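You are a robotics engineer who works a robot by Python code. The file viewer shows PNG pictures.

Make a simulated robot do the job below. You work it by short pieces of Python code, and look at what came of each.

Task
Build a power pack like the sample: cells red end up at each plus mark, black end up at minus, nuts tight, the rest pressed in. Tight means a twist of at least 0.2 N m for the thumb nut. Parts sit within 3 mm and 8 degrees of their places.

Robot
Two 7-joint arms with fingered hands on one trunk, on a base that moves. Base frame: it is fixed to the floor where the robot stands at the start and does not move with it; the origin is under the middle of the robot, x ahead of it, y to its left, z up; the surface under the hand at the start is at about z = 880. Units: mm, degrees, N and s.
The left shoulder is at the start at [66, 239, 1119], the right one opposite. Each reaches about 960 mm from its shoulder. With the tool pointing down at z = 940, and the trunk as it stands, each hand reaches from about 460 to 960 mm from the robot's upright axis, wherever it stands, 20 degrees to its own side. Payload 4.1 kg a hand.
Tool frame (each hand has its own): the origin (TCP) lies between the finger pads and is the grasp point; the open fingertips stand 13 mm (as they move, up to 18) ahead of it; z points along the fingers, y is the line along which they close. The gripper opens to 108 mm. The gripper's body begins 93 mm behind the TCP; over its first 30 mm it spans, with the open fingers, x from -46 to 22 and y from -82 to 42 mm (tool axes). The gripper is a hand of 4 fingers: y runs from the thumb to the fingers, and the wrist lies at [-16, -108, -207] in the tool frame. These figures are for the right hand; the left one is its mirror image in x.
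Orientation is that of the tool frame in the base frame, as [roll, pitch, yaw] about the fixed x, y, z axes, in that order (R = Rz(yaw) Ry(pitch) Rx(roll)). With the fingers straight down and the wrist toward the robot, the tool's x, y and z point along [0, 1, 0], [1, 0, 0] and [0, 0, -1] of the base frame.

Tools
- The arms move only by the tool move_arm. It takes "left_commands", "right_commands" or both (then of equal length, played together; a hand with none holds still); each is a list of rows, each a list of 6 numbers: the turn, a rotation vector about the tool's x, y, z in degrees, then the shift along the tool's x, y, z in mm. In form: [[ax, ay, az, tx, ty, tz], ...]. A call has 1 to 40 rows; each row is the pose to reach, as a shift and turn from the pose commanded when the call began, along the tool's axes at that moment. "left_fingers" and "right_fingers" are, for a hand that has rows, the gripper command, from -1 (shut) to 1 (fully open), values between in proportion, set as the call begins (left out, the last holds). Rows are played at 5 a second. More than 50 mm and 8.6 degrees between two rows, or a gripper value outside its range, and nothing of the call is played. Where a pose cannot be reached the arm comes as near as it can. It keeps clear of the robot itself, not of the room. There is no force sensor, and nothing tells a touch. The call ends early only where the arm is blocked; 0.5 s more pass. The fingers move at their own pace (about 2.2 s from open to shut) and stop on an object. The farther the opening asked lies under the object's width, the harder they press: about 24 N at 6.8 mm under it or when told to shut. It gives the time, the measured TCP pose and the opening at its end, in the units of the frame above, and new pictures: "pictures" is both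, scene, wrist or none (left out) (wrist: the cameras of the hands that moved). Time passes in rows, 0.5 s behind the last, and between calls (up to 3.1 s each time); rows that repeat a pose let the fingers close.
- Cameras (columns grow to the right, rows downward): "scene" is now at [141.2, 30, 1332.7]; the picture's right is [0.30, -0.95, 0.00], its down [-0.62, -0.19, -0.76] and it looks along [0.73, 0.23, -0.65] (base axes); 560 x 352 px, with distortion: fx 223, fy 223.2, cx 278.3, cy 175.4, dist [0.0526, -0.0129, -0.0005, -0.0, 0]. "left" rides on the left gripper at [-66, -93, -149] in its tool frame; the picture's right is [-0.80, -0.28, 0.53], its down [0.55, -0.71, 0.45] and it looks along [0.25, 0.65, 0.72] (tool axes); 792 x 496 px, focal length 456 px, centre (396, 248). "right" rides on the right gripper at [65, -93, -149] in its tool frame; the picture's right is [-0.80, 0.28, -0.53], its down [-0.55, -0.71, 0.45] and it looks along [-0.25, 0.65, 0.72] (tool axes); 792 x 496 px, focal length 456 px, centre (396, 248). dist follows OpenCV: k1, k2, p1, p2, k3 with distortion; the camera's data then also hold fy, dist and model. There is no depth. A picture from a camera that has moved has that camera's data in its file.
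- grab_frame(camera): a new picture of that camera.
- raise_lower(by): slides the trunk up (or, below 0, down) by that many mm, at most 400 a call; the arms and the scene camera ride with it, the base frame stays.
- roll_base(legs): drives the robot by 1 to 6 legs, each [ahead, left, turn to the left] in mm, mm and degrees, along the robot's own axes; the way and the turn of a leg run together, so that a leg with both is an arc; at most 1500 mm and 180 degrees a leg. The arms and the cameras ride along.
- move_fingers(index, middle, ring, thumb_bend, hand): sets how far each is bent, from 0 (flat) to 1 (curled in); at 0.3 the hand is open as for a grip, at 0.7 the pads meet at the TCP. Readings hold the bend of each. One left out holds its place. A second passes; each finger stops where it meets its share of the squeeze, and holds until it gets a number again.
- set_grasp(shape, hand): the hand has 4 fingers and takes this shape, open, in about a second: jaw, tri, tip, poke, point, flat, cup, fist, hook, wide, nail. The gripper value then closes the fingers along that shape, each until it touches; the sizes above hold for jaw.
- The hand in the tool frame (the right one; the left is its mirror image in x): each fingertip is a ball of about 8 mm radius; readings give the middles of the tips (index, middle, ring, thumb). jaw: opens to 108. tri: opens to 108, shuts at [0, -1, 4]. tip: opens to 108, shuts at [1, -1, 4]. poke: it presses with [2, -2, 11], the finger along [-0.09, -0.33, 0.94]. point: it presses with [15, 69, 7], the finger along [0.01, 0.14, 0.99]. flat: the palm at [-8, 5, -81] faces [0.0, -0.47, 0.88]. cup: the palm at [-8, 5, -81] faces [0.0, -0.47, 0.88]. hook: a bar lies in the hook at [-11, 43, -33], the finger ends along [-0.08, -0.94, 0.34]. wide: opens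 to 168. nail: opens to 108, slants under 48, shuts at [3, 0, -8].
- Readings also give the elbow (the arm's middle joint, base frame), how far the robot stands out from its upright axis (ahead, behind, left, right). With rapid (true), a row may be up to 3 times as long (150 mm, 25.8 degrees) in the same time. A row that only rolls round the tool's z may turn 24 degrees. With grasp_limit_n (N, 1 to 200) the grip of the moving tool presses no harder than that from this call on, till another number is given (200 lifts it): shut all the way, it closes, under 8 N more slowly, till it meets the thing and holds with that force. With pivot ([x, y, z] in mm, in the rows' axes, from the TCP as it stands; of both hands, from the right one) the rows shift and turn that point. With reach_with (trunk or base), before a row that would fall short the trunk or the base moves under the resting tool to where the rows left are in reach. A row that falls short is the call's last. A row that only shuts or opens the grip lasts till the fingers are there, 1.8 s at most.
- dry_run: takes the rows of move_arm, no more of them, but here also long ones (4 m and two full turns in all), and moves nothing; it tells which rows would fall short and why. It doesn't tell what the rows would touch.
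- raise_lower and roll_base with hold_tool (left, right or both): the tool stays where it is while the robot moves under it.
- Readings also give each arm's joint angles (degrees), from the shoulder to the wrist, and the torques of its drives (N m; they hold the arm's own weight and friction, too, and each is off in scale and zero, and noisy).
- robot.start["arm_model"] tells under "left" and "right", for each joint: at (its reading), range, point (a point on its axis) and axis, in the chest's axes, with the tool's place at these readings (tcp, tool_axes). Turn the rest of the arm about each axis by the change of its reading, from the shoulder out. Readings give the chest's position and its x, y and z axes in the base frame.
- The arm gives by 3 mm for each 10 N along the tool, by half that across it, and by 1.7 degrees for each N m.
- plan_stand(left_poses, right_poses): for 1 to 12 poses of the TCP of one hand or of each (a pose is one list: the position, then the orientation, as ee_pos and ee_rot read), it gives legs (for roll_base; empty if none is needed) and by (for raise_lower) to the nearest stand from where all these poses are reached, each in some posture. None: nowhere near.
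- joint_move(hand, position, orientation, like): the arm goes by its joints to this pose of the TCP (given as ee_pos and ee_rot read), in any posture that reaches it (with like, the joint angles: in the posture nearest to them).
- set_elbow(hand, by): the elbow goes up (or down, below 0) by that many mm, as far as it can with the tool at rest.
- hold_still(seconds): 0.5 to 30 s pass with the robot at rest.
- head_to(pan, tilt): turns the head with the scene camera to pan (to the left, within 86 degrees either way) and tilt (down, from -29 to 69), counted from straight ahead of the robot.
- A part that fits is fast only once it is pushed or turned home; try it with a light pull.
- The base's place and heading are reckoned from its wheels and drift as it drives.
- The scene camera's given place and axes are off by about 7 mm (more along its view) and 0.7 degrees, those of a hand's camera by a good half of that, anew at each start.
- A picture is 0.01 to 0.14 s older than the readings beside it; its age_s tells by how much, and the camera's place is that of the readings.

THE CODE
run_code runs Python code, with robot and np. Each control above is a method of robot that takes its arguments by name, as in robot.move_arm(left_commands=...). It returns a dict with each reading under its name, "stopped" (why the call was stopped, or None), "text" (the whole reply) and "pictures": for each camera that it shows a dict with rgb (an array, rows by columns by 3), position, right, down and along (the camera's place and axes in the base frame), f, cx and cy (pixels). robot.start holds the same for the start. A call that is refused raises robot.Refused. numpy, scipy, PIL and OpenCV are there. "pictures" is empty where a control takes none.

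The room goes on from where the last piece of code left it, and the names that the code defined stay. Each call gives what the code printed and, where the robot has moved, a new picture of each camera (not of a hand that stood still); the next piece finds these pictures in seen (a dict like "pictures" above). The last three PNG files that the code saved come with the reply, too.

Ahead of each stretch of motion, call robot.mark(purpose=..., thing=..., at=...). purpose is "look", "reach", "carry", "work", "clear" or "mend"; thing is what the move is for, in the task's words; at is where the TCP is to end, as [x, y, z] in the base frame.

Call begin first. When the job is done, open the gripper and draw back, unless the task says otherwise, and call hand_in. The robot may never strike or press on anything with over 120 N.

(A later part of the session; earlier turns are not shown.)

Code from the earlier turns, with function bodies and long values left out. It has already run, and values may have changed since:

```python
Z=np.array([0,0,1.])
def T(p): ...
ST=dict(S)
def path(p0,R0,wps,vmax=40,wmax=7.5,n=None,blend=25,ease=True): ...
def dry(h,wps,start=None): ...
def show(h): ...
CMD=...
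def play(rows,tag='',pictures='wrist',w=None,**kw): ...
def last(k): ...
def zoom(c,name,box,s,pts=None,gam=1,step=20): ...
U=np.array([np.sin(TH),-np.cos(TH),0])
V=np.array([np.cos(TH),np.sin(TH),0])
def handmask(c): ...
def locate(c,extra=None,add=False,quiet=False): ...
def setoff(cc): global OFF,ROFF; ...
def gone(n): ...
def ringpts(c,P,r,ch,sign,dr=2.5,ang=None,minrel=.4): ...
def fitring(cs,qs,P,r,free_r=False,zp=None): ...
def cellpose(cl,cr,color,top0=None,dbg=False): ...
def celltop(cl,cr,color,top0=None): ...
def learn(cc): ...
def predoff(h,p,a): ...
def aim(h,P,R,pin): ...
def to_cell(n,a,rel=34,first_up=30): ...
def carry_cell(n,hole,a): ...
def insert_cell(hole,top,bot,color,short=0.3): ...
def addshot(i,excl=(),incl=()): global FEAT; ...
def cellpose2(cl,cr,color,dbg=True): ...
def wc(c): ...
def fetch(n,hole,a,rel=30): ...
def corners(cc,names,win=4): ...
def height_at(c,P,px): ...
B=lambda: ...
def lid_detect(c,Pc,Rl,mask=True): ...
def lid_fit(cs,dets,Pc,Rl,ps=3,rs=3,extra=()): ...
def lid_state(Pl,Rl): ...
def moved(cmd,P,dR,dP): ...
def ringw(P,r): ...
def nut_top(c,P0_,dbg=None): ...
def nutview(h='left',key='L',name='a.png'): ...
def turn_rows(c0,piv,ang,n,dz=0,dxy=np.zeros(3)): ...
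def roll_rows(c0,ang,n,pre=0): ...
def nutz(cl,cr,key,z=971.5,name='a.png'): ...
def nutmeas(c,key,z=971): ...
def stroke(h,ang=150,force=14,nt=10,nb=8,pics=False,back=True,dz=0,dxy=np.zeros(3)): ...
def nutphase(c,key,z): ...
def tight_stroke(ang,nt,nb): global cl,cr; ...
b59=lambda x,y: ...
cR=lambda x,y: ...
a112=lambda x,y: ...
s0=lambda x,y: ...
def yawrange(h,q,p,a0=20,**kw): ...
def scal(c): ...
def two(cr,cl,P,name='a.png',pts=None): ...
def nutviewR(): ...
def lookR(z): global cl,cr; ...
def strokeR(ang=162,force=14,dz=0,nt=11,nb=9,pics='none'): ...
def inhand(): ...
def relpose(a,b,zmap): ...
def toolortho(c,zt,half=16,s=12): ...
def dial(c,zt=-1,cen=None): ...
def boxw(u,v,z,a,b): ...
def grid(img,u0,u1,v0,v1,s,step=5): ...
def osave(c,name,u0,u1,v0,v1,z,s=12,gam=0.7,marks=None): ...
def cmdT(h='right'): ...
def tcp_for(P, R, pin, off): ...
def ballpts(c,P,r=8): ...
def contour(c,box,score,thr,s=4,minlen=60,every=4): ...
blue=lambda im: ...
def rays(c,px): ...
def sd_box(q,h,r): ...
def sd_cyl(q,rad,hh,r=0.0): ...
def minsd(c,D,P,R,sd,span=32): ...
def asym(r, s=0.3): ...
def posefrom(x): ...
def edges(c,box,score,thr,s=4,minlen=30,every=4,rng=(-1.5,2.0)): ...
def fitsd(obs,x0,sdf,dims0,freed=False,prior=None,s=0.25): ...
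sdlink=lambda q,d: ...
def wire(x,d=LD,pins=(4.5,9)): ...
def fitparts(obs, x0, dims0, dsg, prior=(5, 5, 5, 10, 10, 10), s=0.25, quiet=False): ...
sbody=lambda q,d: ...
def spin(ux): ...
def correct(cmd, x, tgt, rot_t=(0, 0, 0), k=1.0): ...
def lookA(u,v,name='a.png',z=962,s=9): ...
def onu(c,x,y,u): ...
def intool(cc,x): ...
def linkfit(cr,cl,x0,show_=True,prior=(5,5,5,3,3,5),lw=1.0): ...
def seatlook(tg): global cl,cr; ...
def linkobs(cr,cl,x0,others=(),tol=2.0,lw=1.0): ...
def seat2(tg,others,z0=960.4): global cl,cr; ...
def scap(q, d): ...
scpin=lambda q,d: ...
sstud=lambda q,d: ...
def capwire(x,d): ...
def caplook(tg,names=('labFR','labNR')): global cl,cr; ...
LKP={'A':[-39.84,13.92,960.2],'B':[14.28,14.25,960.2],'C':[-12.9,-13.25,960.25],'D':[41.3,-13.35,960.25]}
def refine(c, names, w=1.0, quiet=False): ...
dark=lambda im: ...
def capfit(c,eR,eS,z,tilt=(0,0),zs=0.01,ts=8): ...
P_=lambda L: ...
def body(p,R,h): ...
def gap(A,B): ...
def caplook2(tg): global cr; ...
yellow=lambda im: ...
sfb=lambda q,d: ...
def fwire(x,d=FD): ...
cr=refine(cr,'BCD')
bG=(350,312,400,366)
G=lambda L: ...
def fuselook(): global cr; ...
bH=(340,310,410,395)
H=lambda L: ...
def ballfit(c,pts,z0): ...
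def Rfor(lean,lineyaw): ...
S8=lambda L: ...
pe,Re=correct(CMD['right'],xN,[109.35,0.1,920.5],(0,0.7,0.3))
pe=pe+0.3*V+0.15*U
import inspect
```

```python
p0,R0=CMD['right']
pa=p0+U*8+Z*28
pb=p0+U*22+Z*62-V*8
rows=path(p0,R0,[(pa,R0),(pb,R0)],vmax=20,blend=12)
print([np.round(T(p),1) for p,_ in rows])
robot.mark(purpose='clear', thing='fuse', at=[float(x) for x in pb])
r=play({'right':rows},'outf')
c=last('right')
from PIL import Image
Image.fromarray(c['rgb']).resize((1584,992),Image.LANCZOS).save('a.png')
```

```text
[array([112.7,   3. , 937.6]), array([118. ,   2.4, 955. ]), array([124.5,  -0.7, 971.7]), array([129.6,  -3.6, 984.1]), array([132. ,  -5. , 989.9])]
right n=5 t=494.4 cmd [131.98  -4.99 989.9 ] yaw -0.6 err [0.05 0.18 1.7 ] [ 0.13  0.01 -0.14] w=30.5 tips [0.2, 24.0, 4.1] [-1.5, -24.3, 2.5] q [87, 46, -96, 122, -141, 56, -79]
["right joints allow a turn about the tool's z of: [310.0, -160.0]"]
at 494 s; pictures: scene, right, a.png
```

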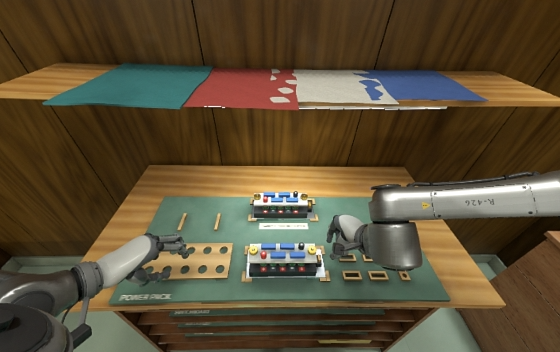

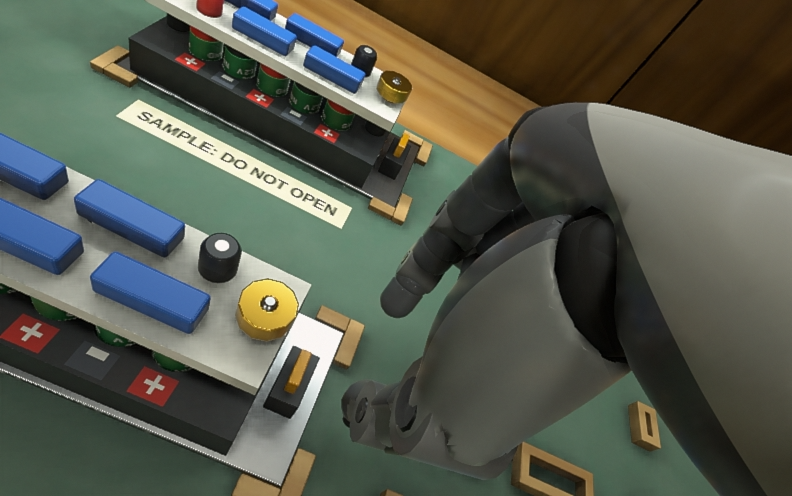

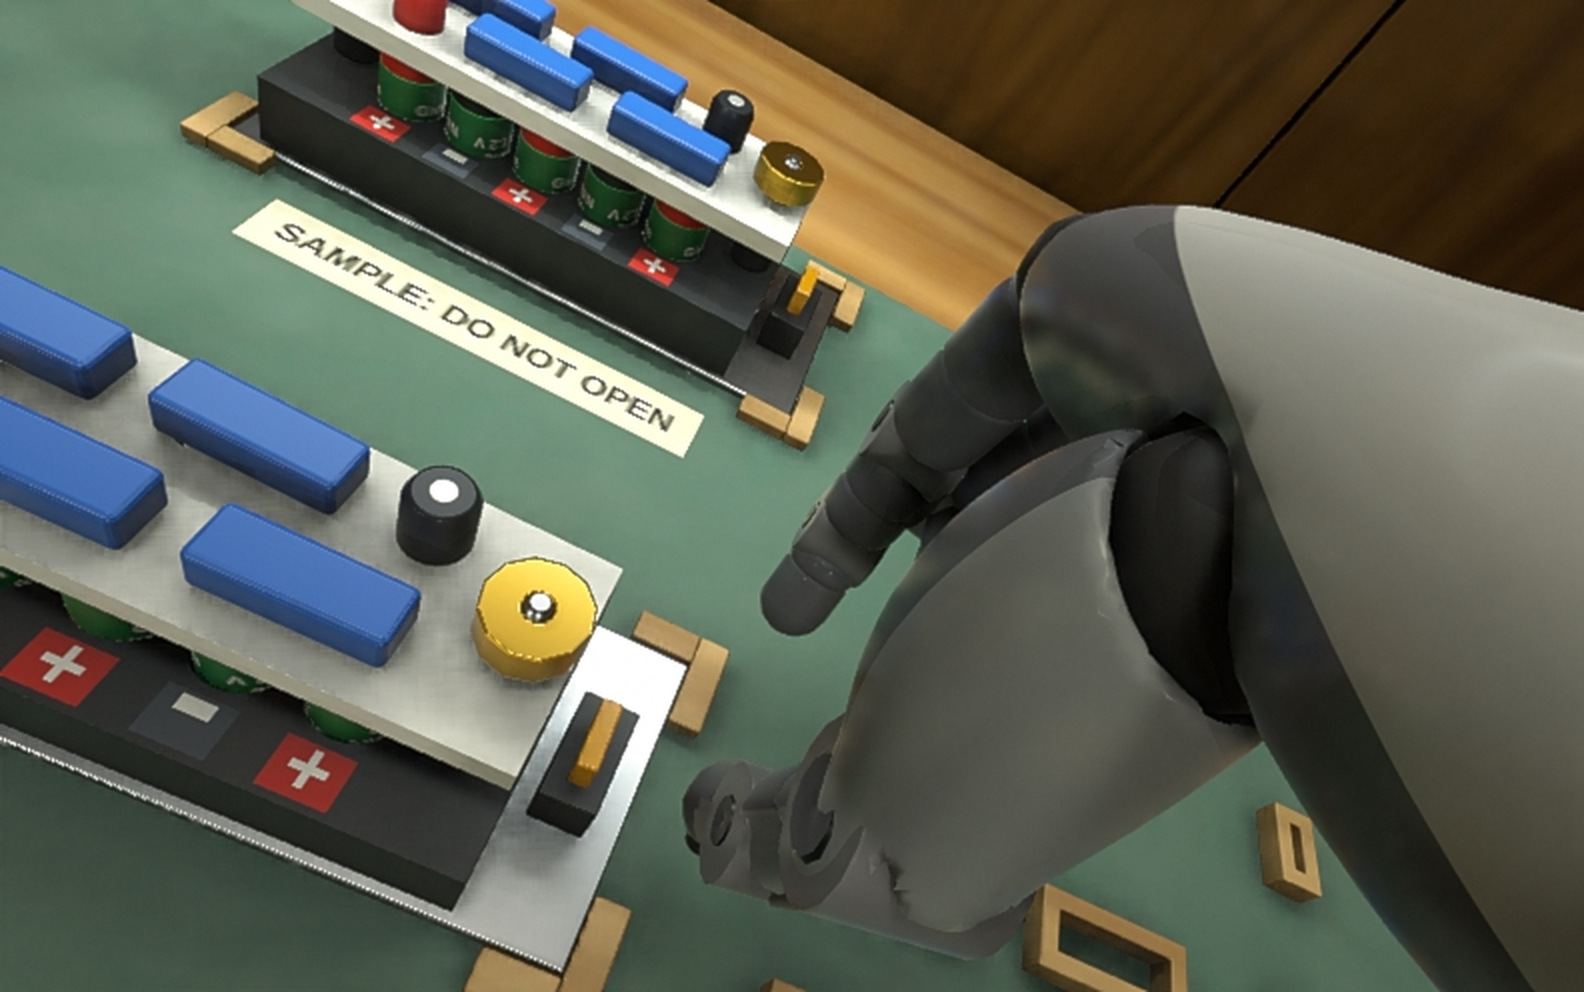

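```python
c=last('right')
zoom(c,'a.png',(250,325,340,430),9)
zoom(c,'b.png',(365,115,435,195),12)
p0,R0=CMD['right']
pf=p0+U*40+Z*45-V*45
rows=path(p0,R0,[(pf,R0)],vmax=22)
print([np.round(T(p),1) for p,_ in rows])
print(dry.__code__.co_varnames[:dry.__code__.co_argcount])
try:
    print(dry({'right':rows}))
except Exception as e:
    print('e',e)
print({k:(v if k!='pictures' and k!='text' else None) for k,v in ST.items() if 'elbow' in k})
show('left')
```

```text
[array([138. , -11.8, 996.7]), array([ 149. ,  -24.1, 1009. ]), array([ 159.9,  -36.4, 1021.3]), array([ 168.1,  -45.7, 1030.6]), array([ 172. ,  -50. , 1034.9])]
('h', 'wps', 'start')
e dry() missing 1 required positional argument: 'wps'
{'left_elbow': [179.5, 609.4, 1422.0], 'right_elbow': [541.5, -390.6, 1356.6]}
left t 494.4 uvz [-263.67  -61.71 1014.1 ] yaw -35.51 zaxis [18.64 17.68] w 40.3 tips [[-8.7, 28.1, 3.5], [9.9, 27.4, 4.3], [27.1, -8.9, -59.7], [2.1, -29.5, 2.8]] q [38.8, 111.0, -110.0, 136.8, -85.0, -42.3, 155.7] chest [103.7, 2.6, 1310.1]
at 494 s; pictures: a.png, b.png
```

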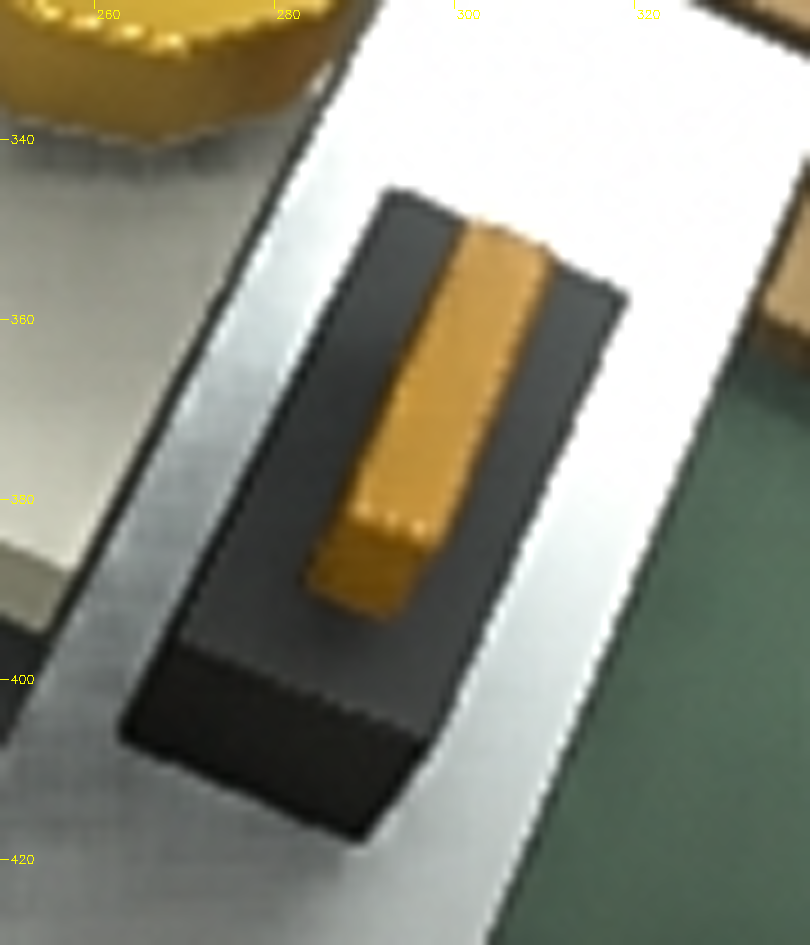

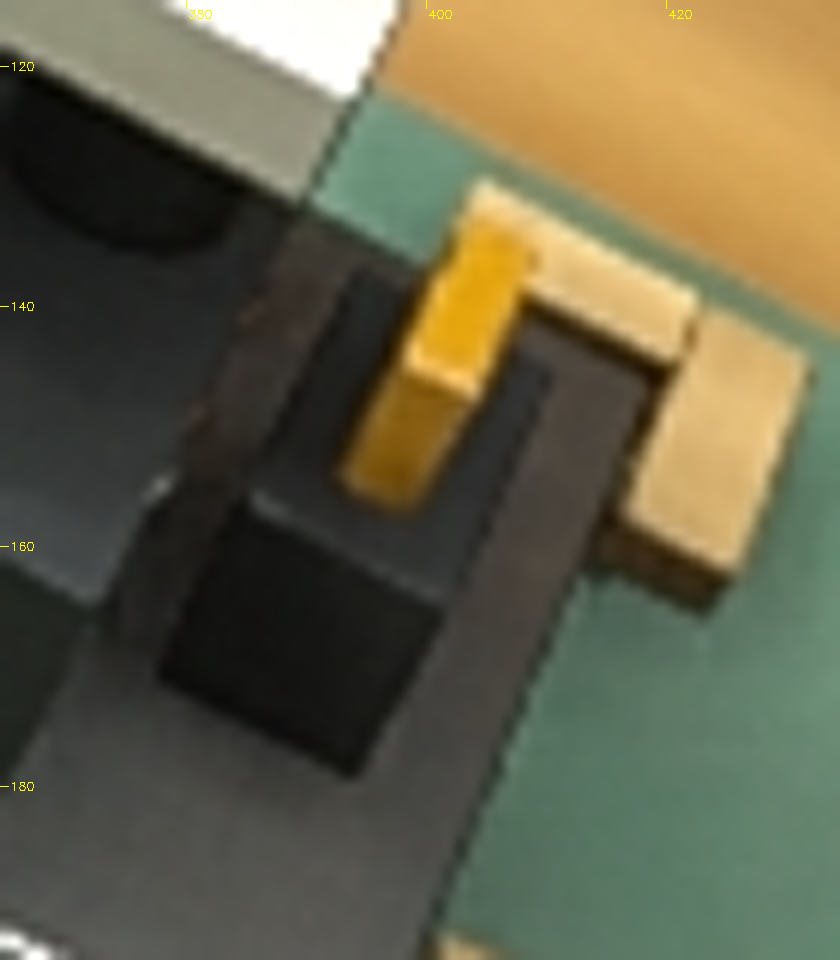

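```python
print(dry('right',[(pf,R0)]))
robot.mark(purpose='clear', thing='power pack', at=[float(x) for x in pf])
pl,Rl=CMD['left']
r=play({'right':rows,'left':[(pl,Rl)]*len(rows)},'final',pictures='both',w={'right':108,'left':108})
c=last('right')
Image.fromarray(c['rgb']).resize((1584,992),Image.LANCZOS).save('a.png')
s=last('scene')
zoom(s,'b.png',(225,180,345,295),9)
```

```text
every row is in reach
right fingertips at the last pose, as now bent (base frame): [[600.0, -61.0, 1031.0], [578.0, -89.0, 1082.0], [580.0, -108.0, 1088.0], [555.0, -76.0, 1030.0]]
right n=5 t=495.9 cmd [ 171.98  -49.99 1034.9 ] yaw -0.6 err [ 0.72 -0.7   0.9 ] [ 0.04  0.01 -0.12] w=99.5 tips [-0.2, 60.8, 2.9] [-6.5, -60.8, 2.2] q [90, 58, -96, 132, -138, 56, -80]
left n=5 t=495.9 cmd [-262.78  -60.71 1013.8 ] yaw -35.7 err [-0.89 -0.69  0.3 ] [-0.07 -0.04  0.13] w=106.0 tips [-9.4, 61.0, 4.1] [6.4, -61.2, 1.9] q [39, 111, -110, 137, -85, -42, 156]
["left joints allow a turn about the tool's z of: [20.0, -20.0]", "right joints allow a turn about the tool's z of: [310.0, -150.0]"]
at 496 s; pictures: scene, right, left, a.png, b.png
```

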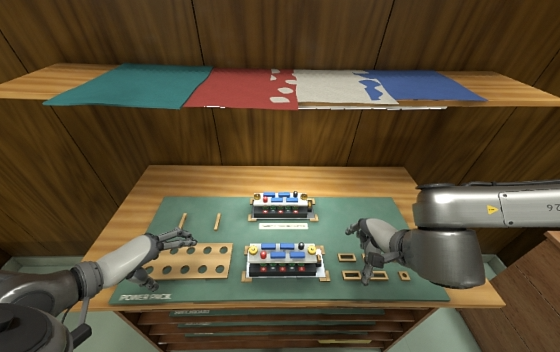

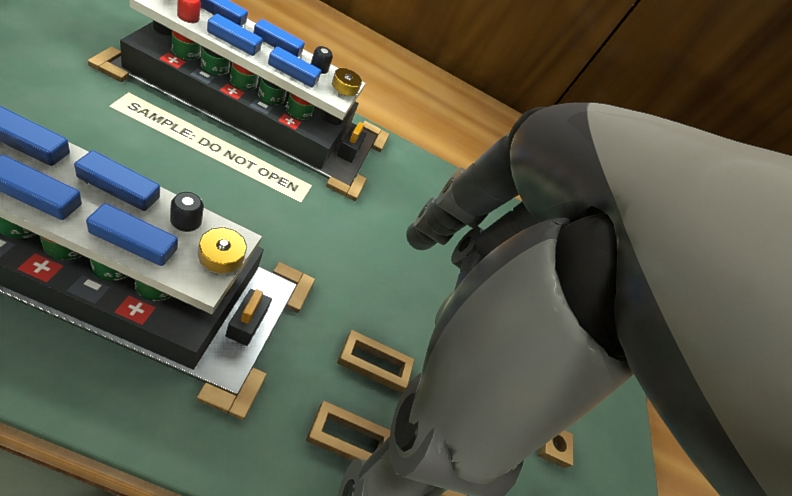

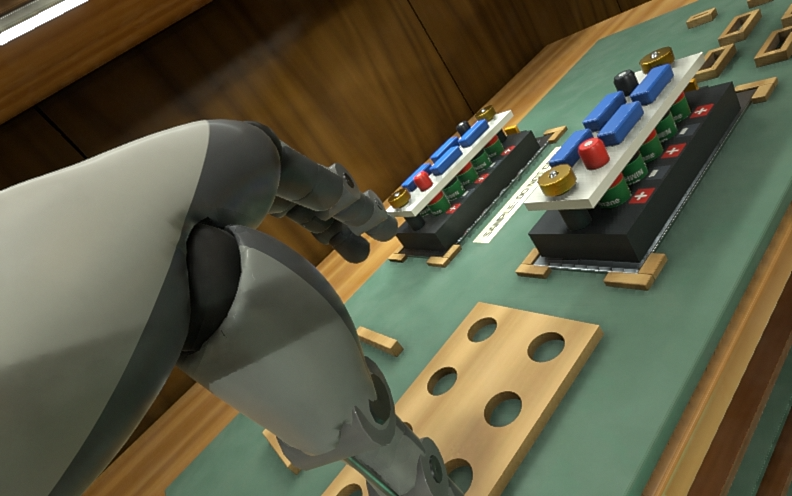

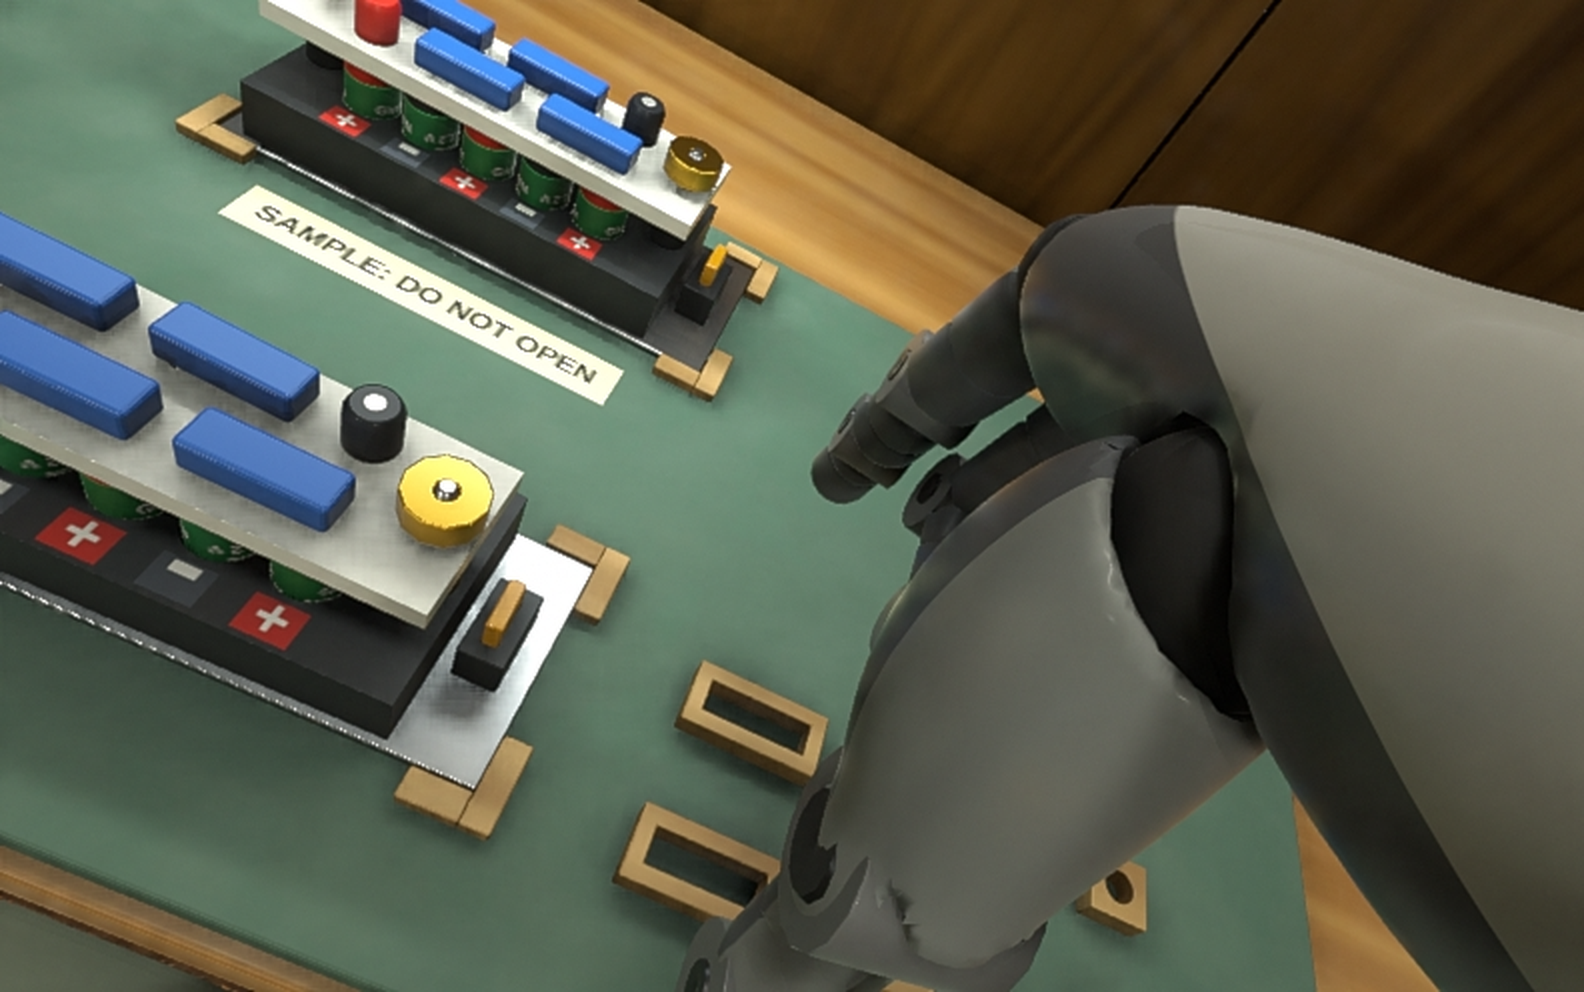

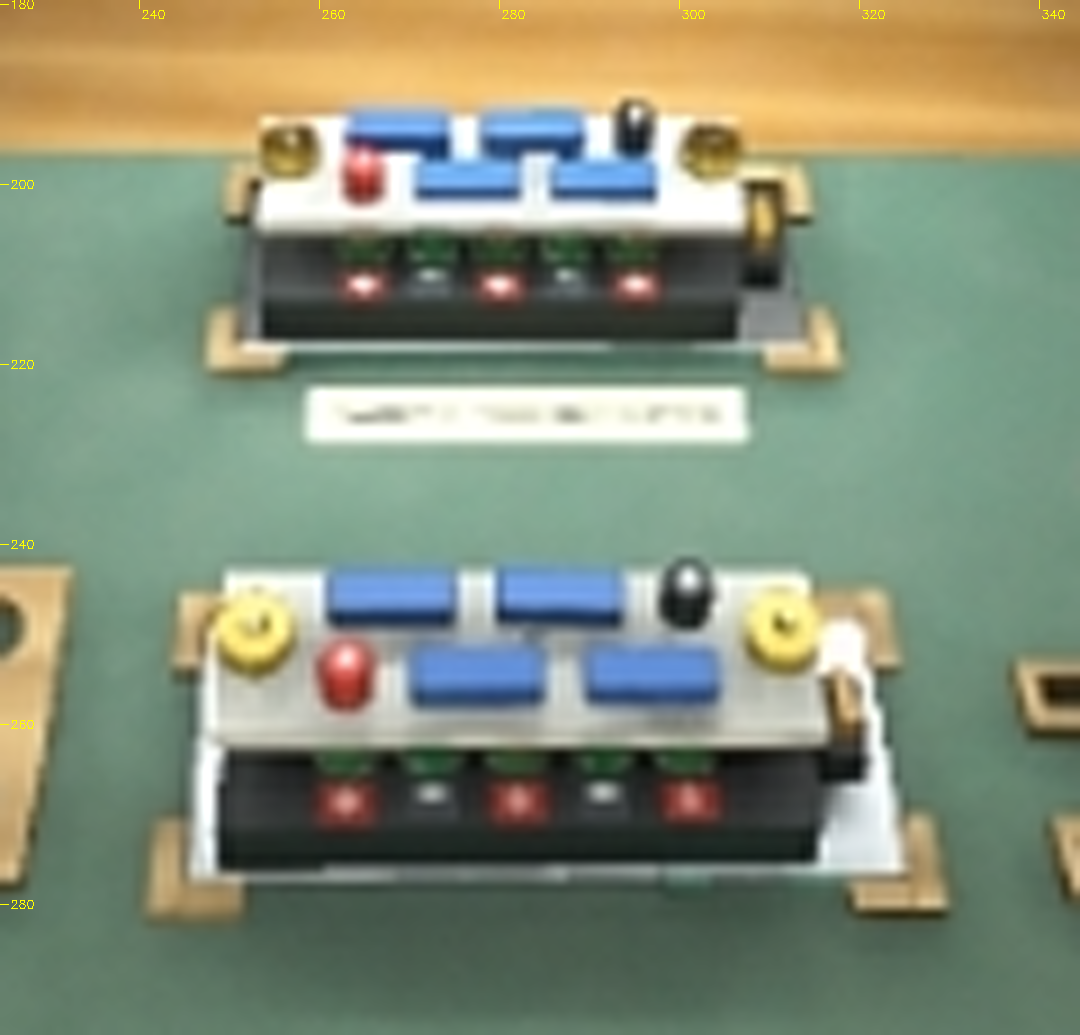

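```python
cl=last('left')
zoom(cl,'a.png',(500,30,780,300),4)
zoom(cl,'b.png',(375,95,570,275),6)
zoom(c,'c.png',(0,100,260,290),5)
print(LKP)
```

```text
{'A': [-39.84, 13.92, 960.2], 'B': [14.28, 14.25, 960.2], 'C': [-12.9, -13.25, 960.25], 'D': [41.3, -13.35, 960.25]}
at 496 s; pictures: a.png, b.png, c.png
```

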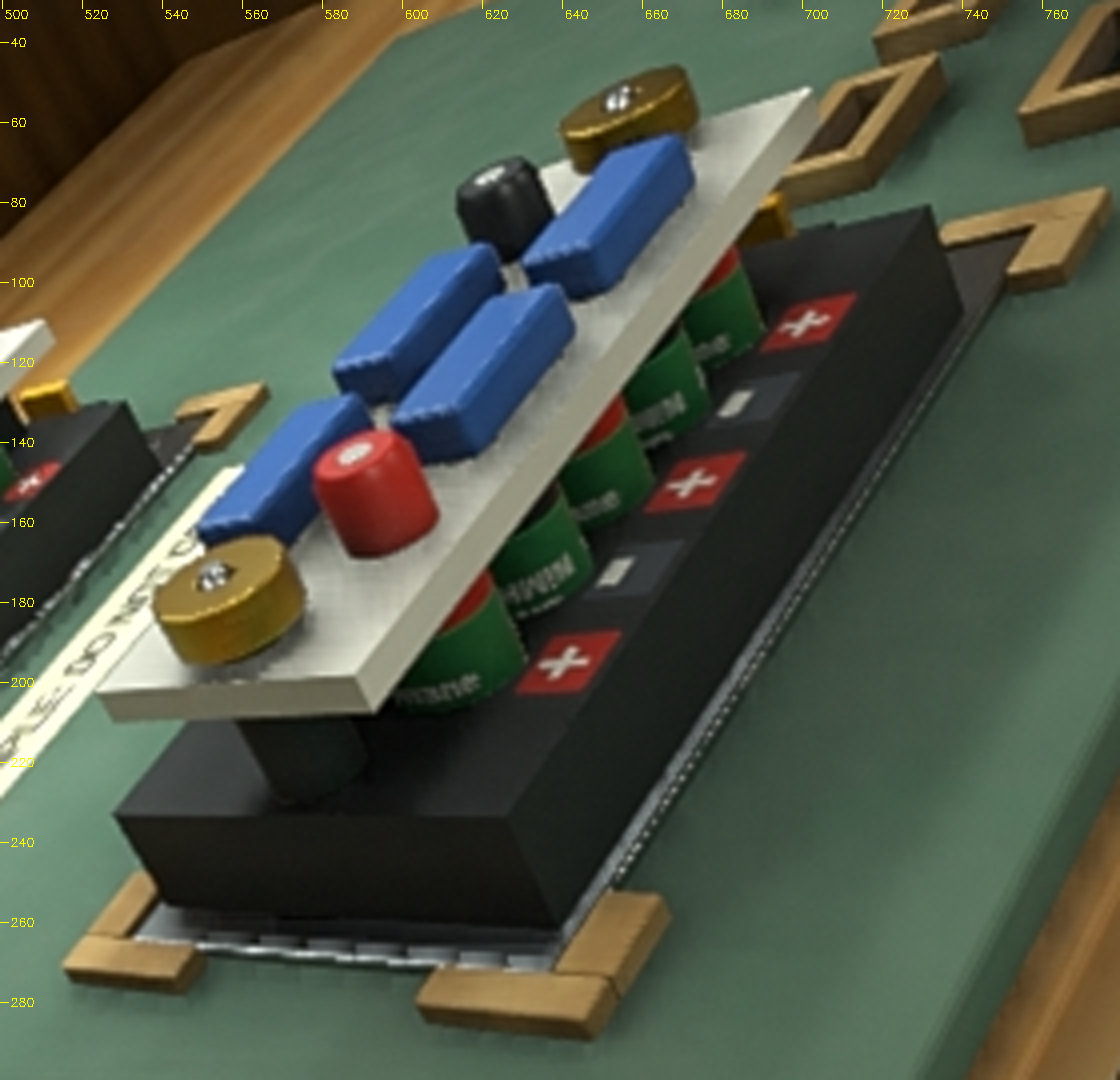

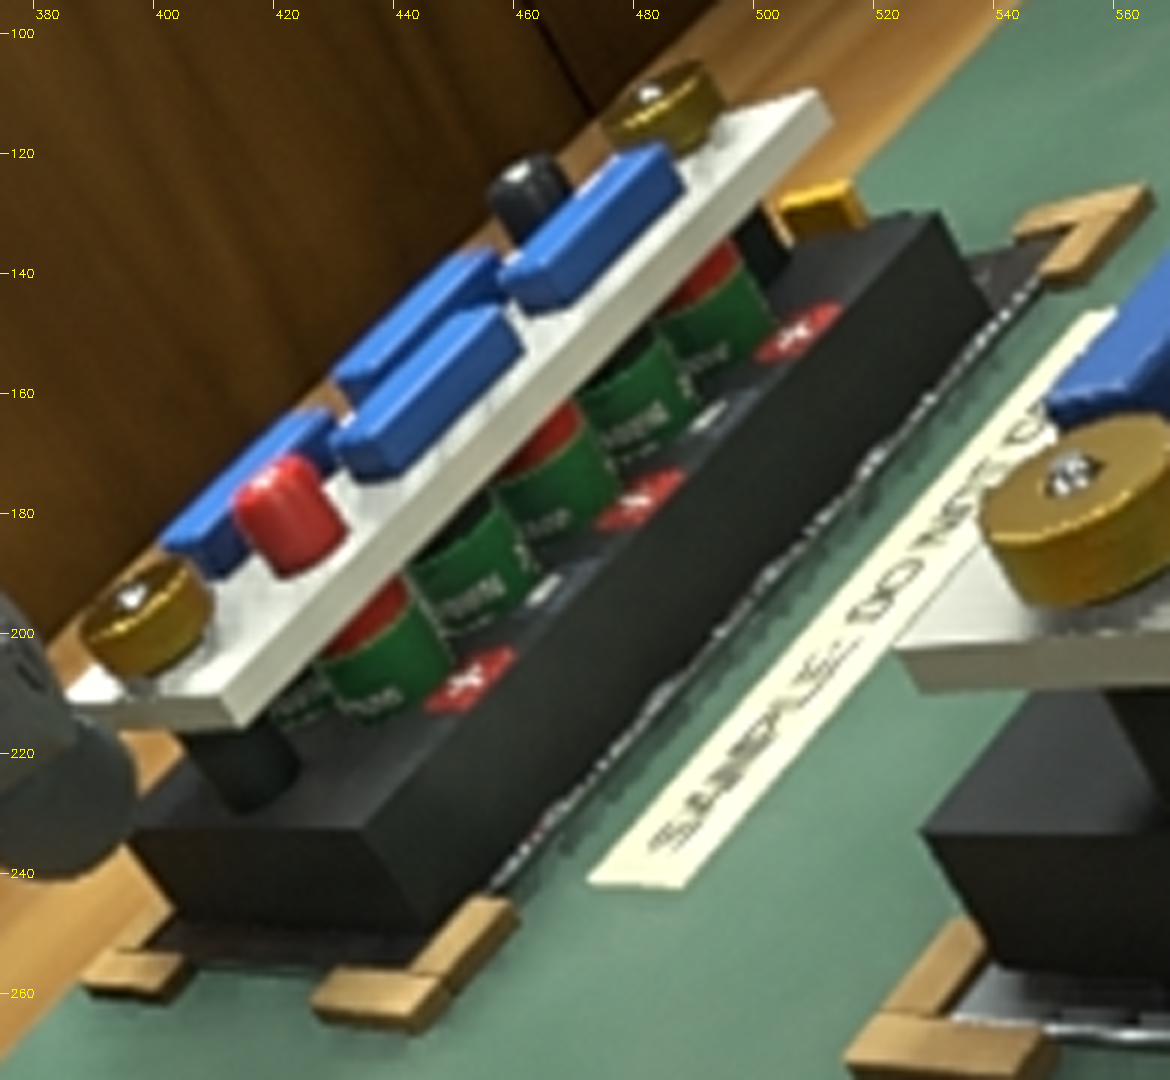

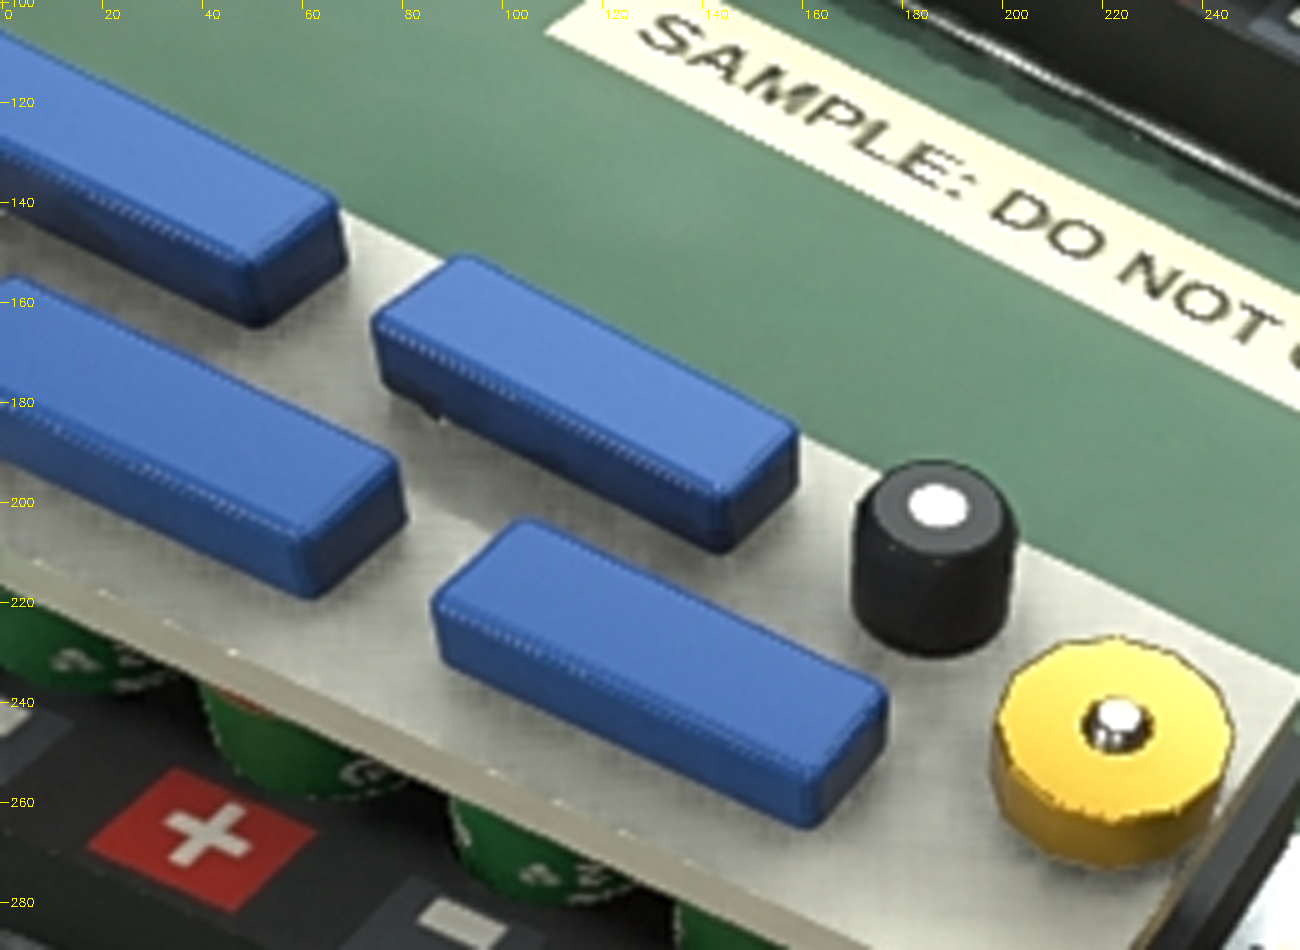

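Request:
hand_in()

```text
Handed in.
```

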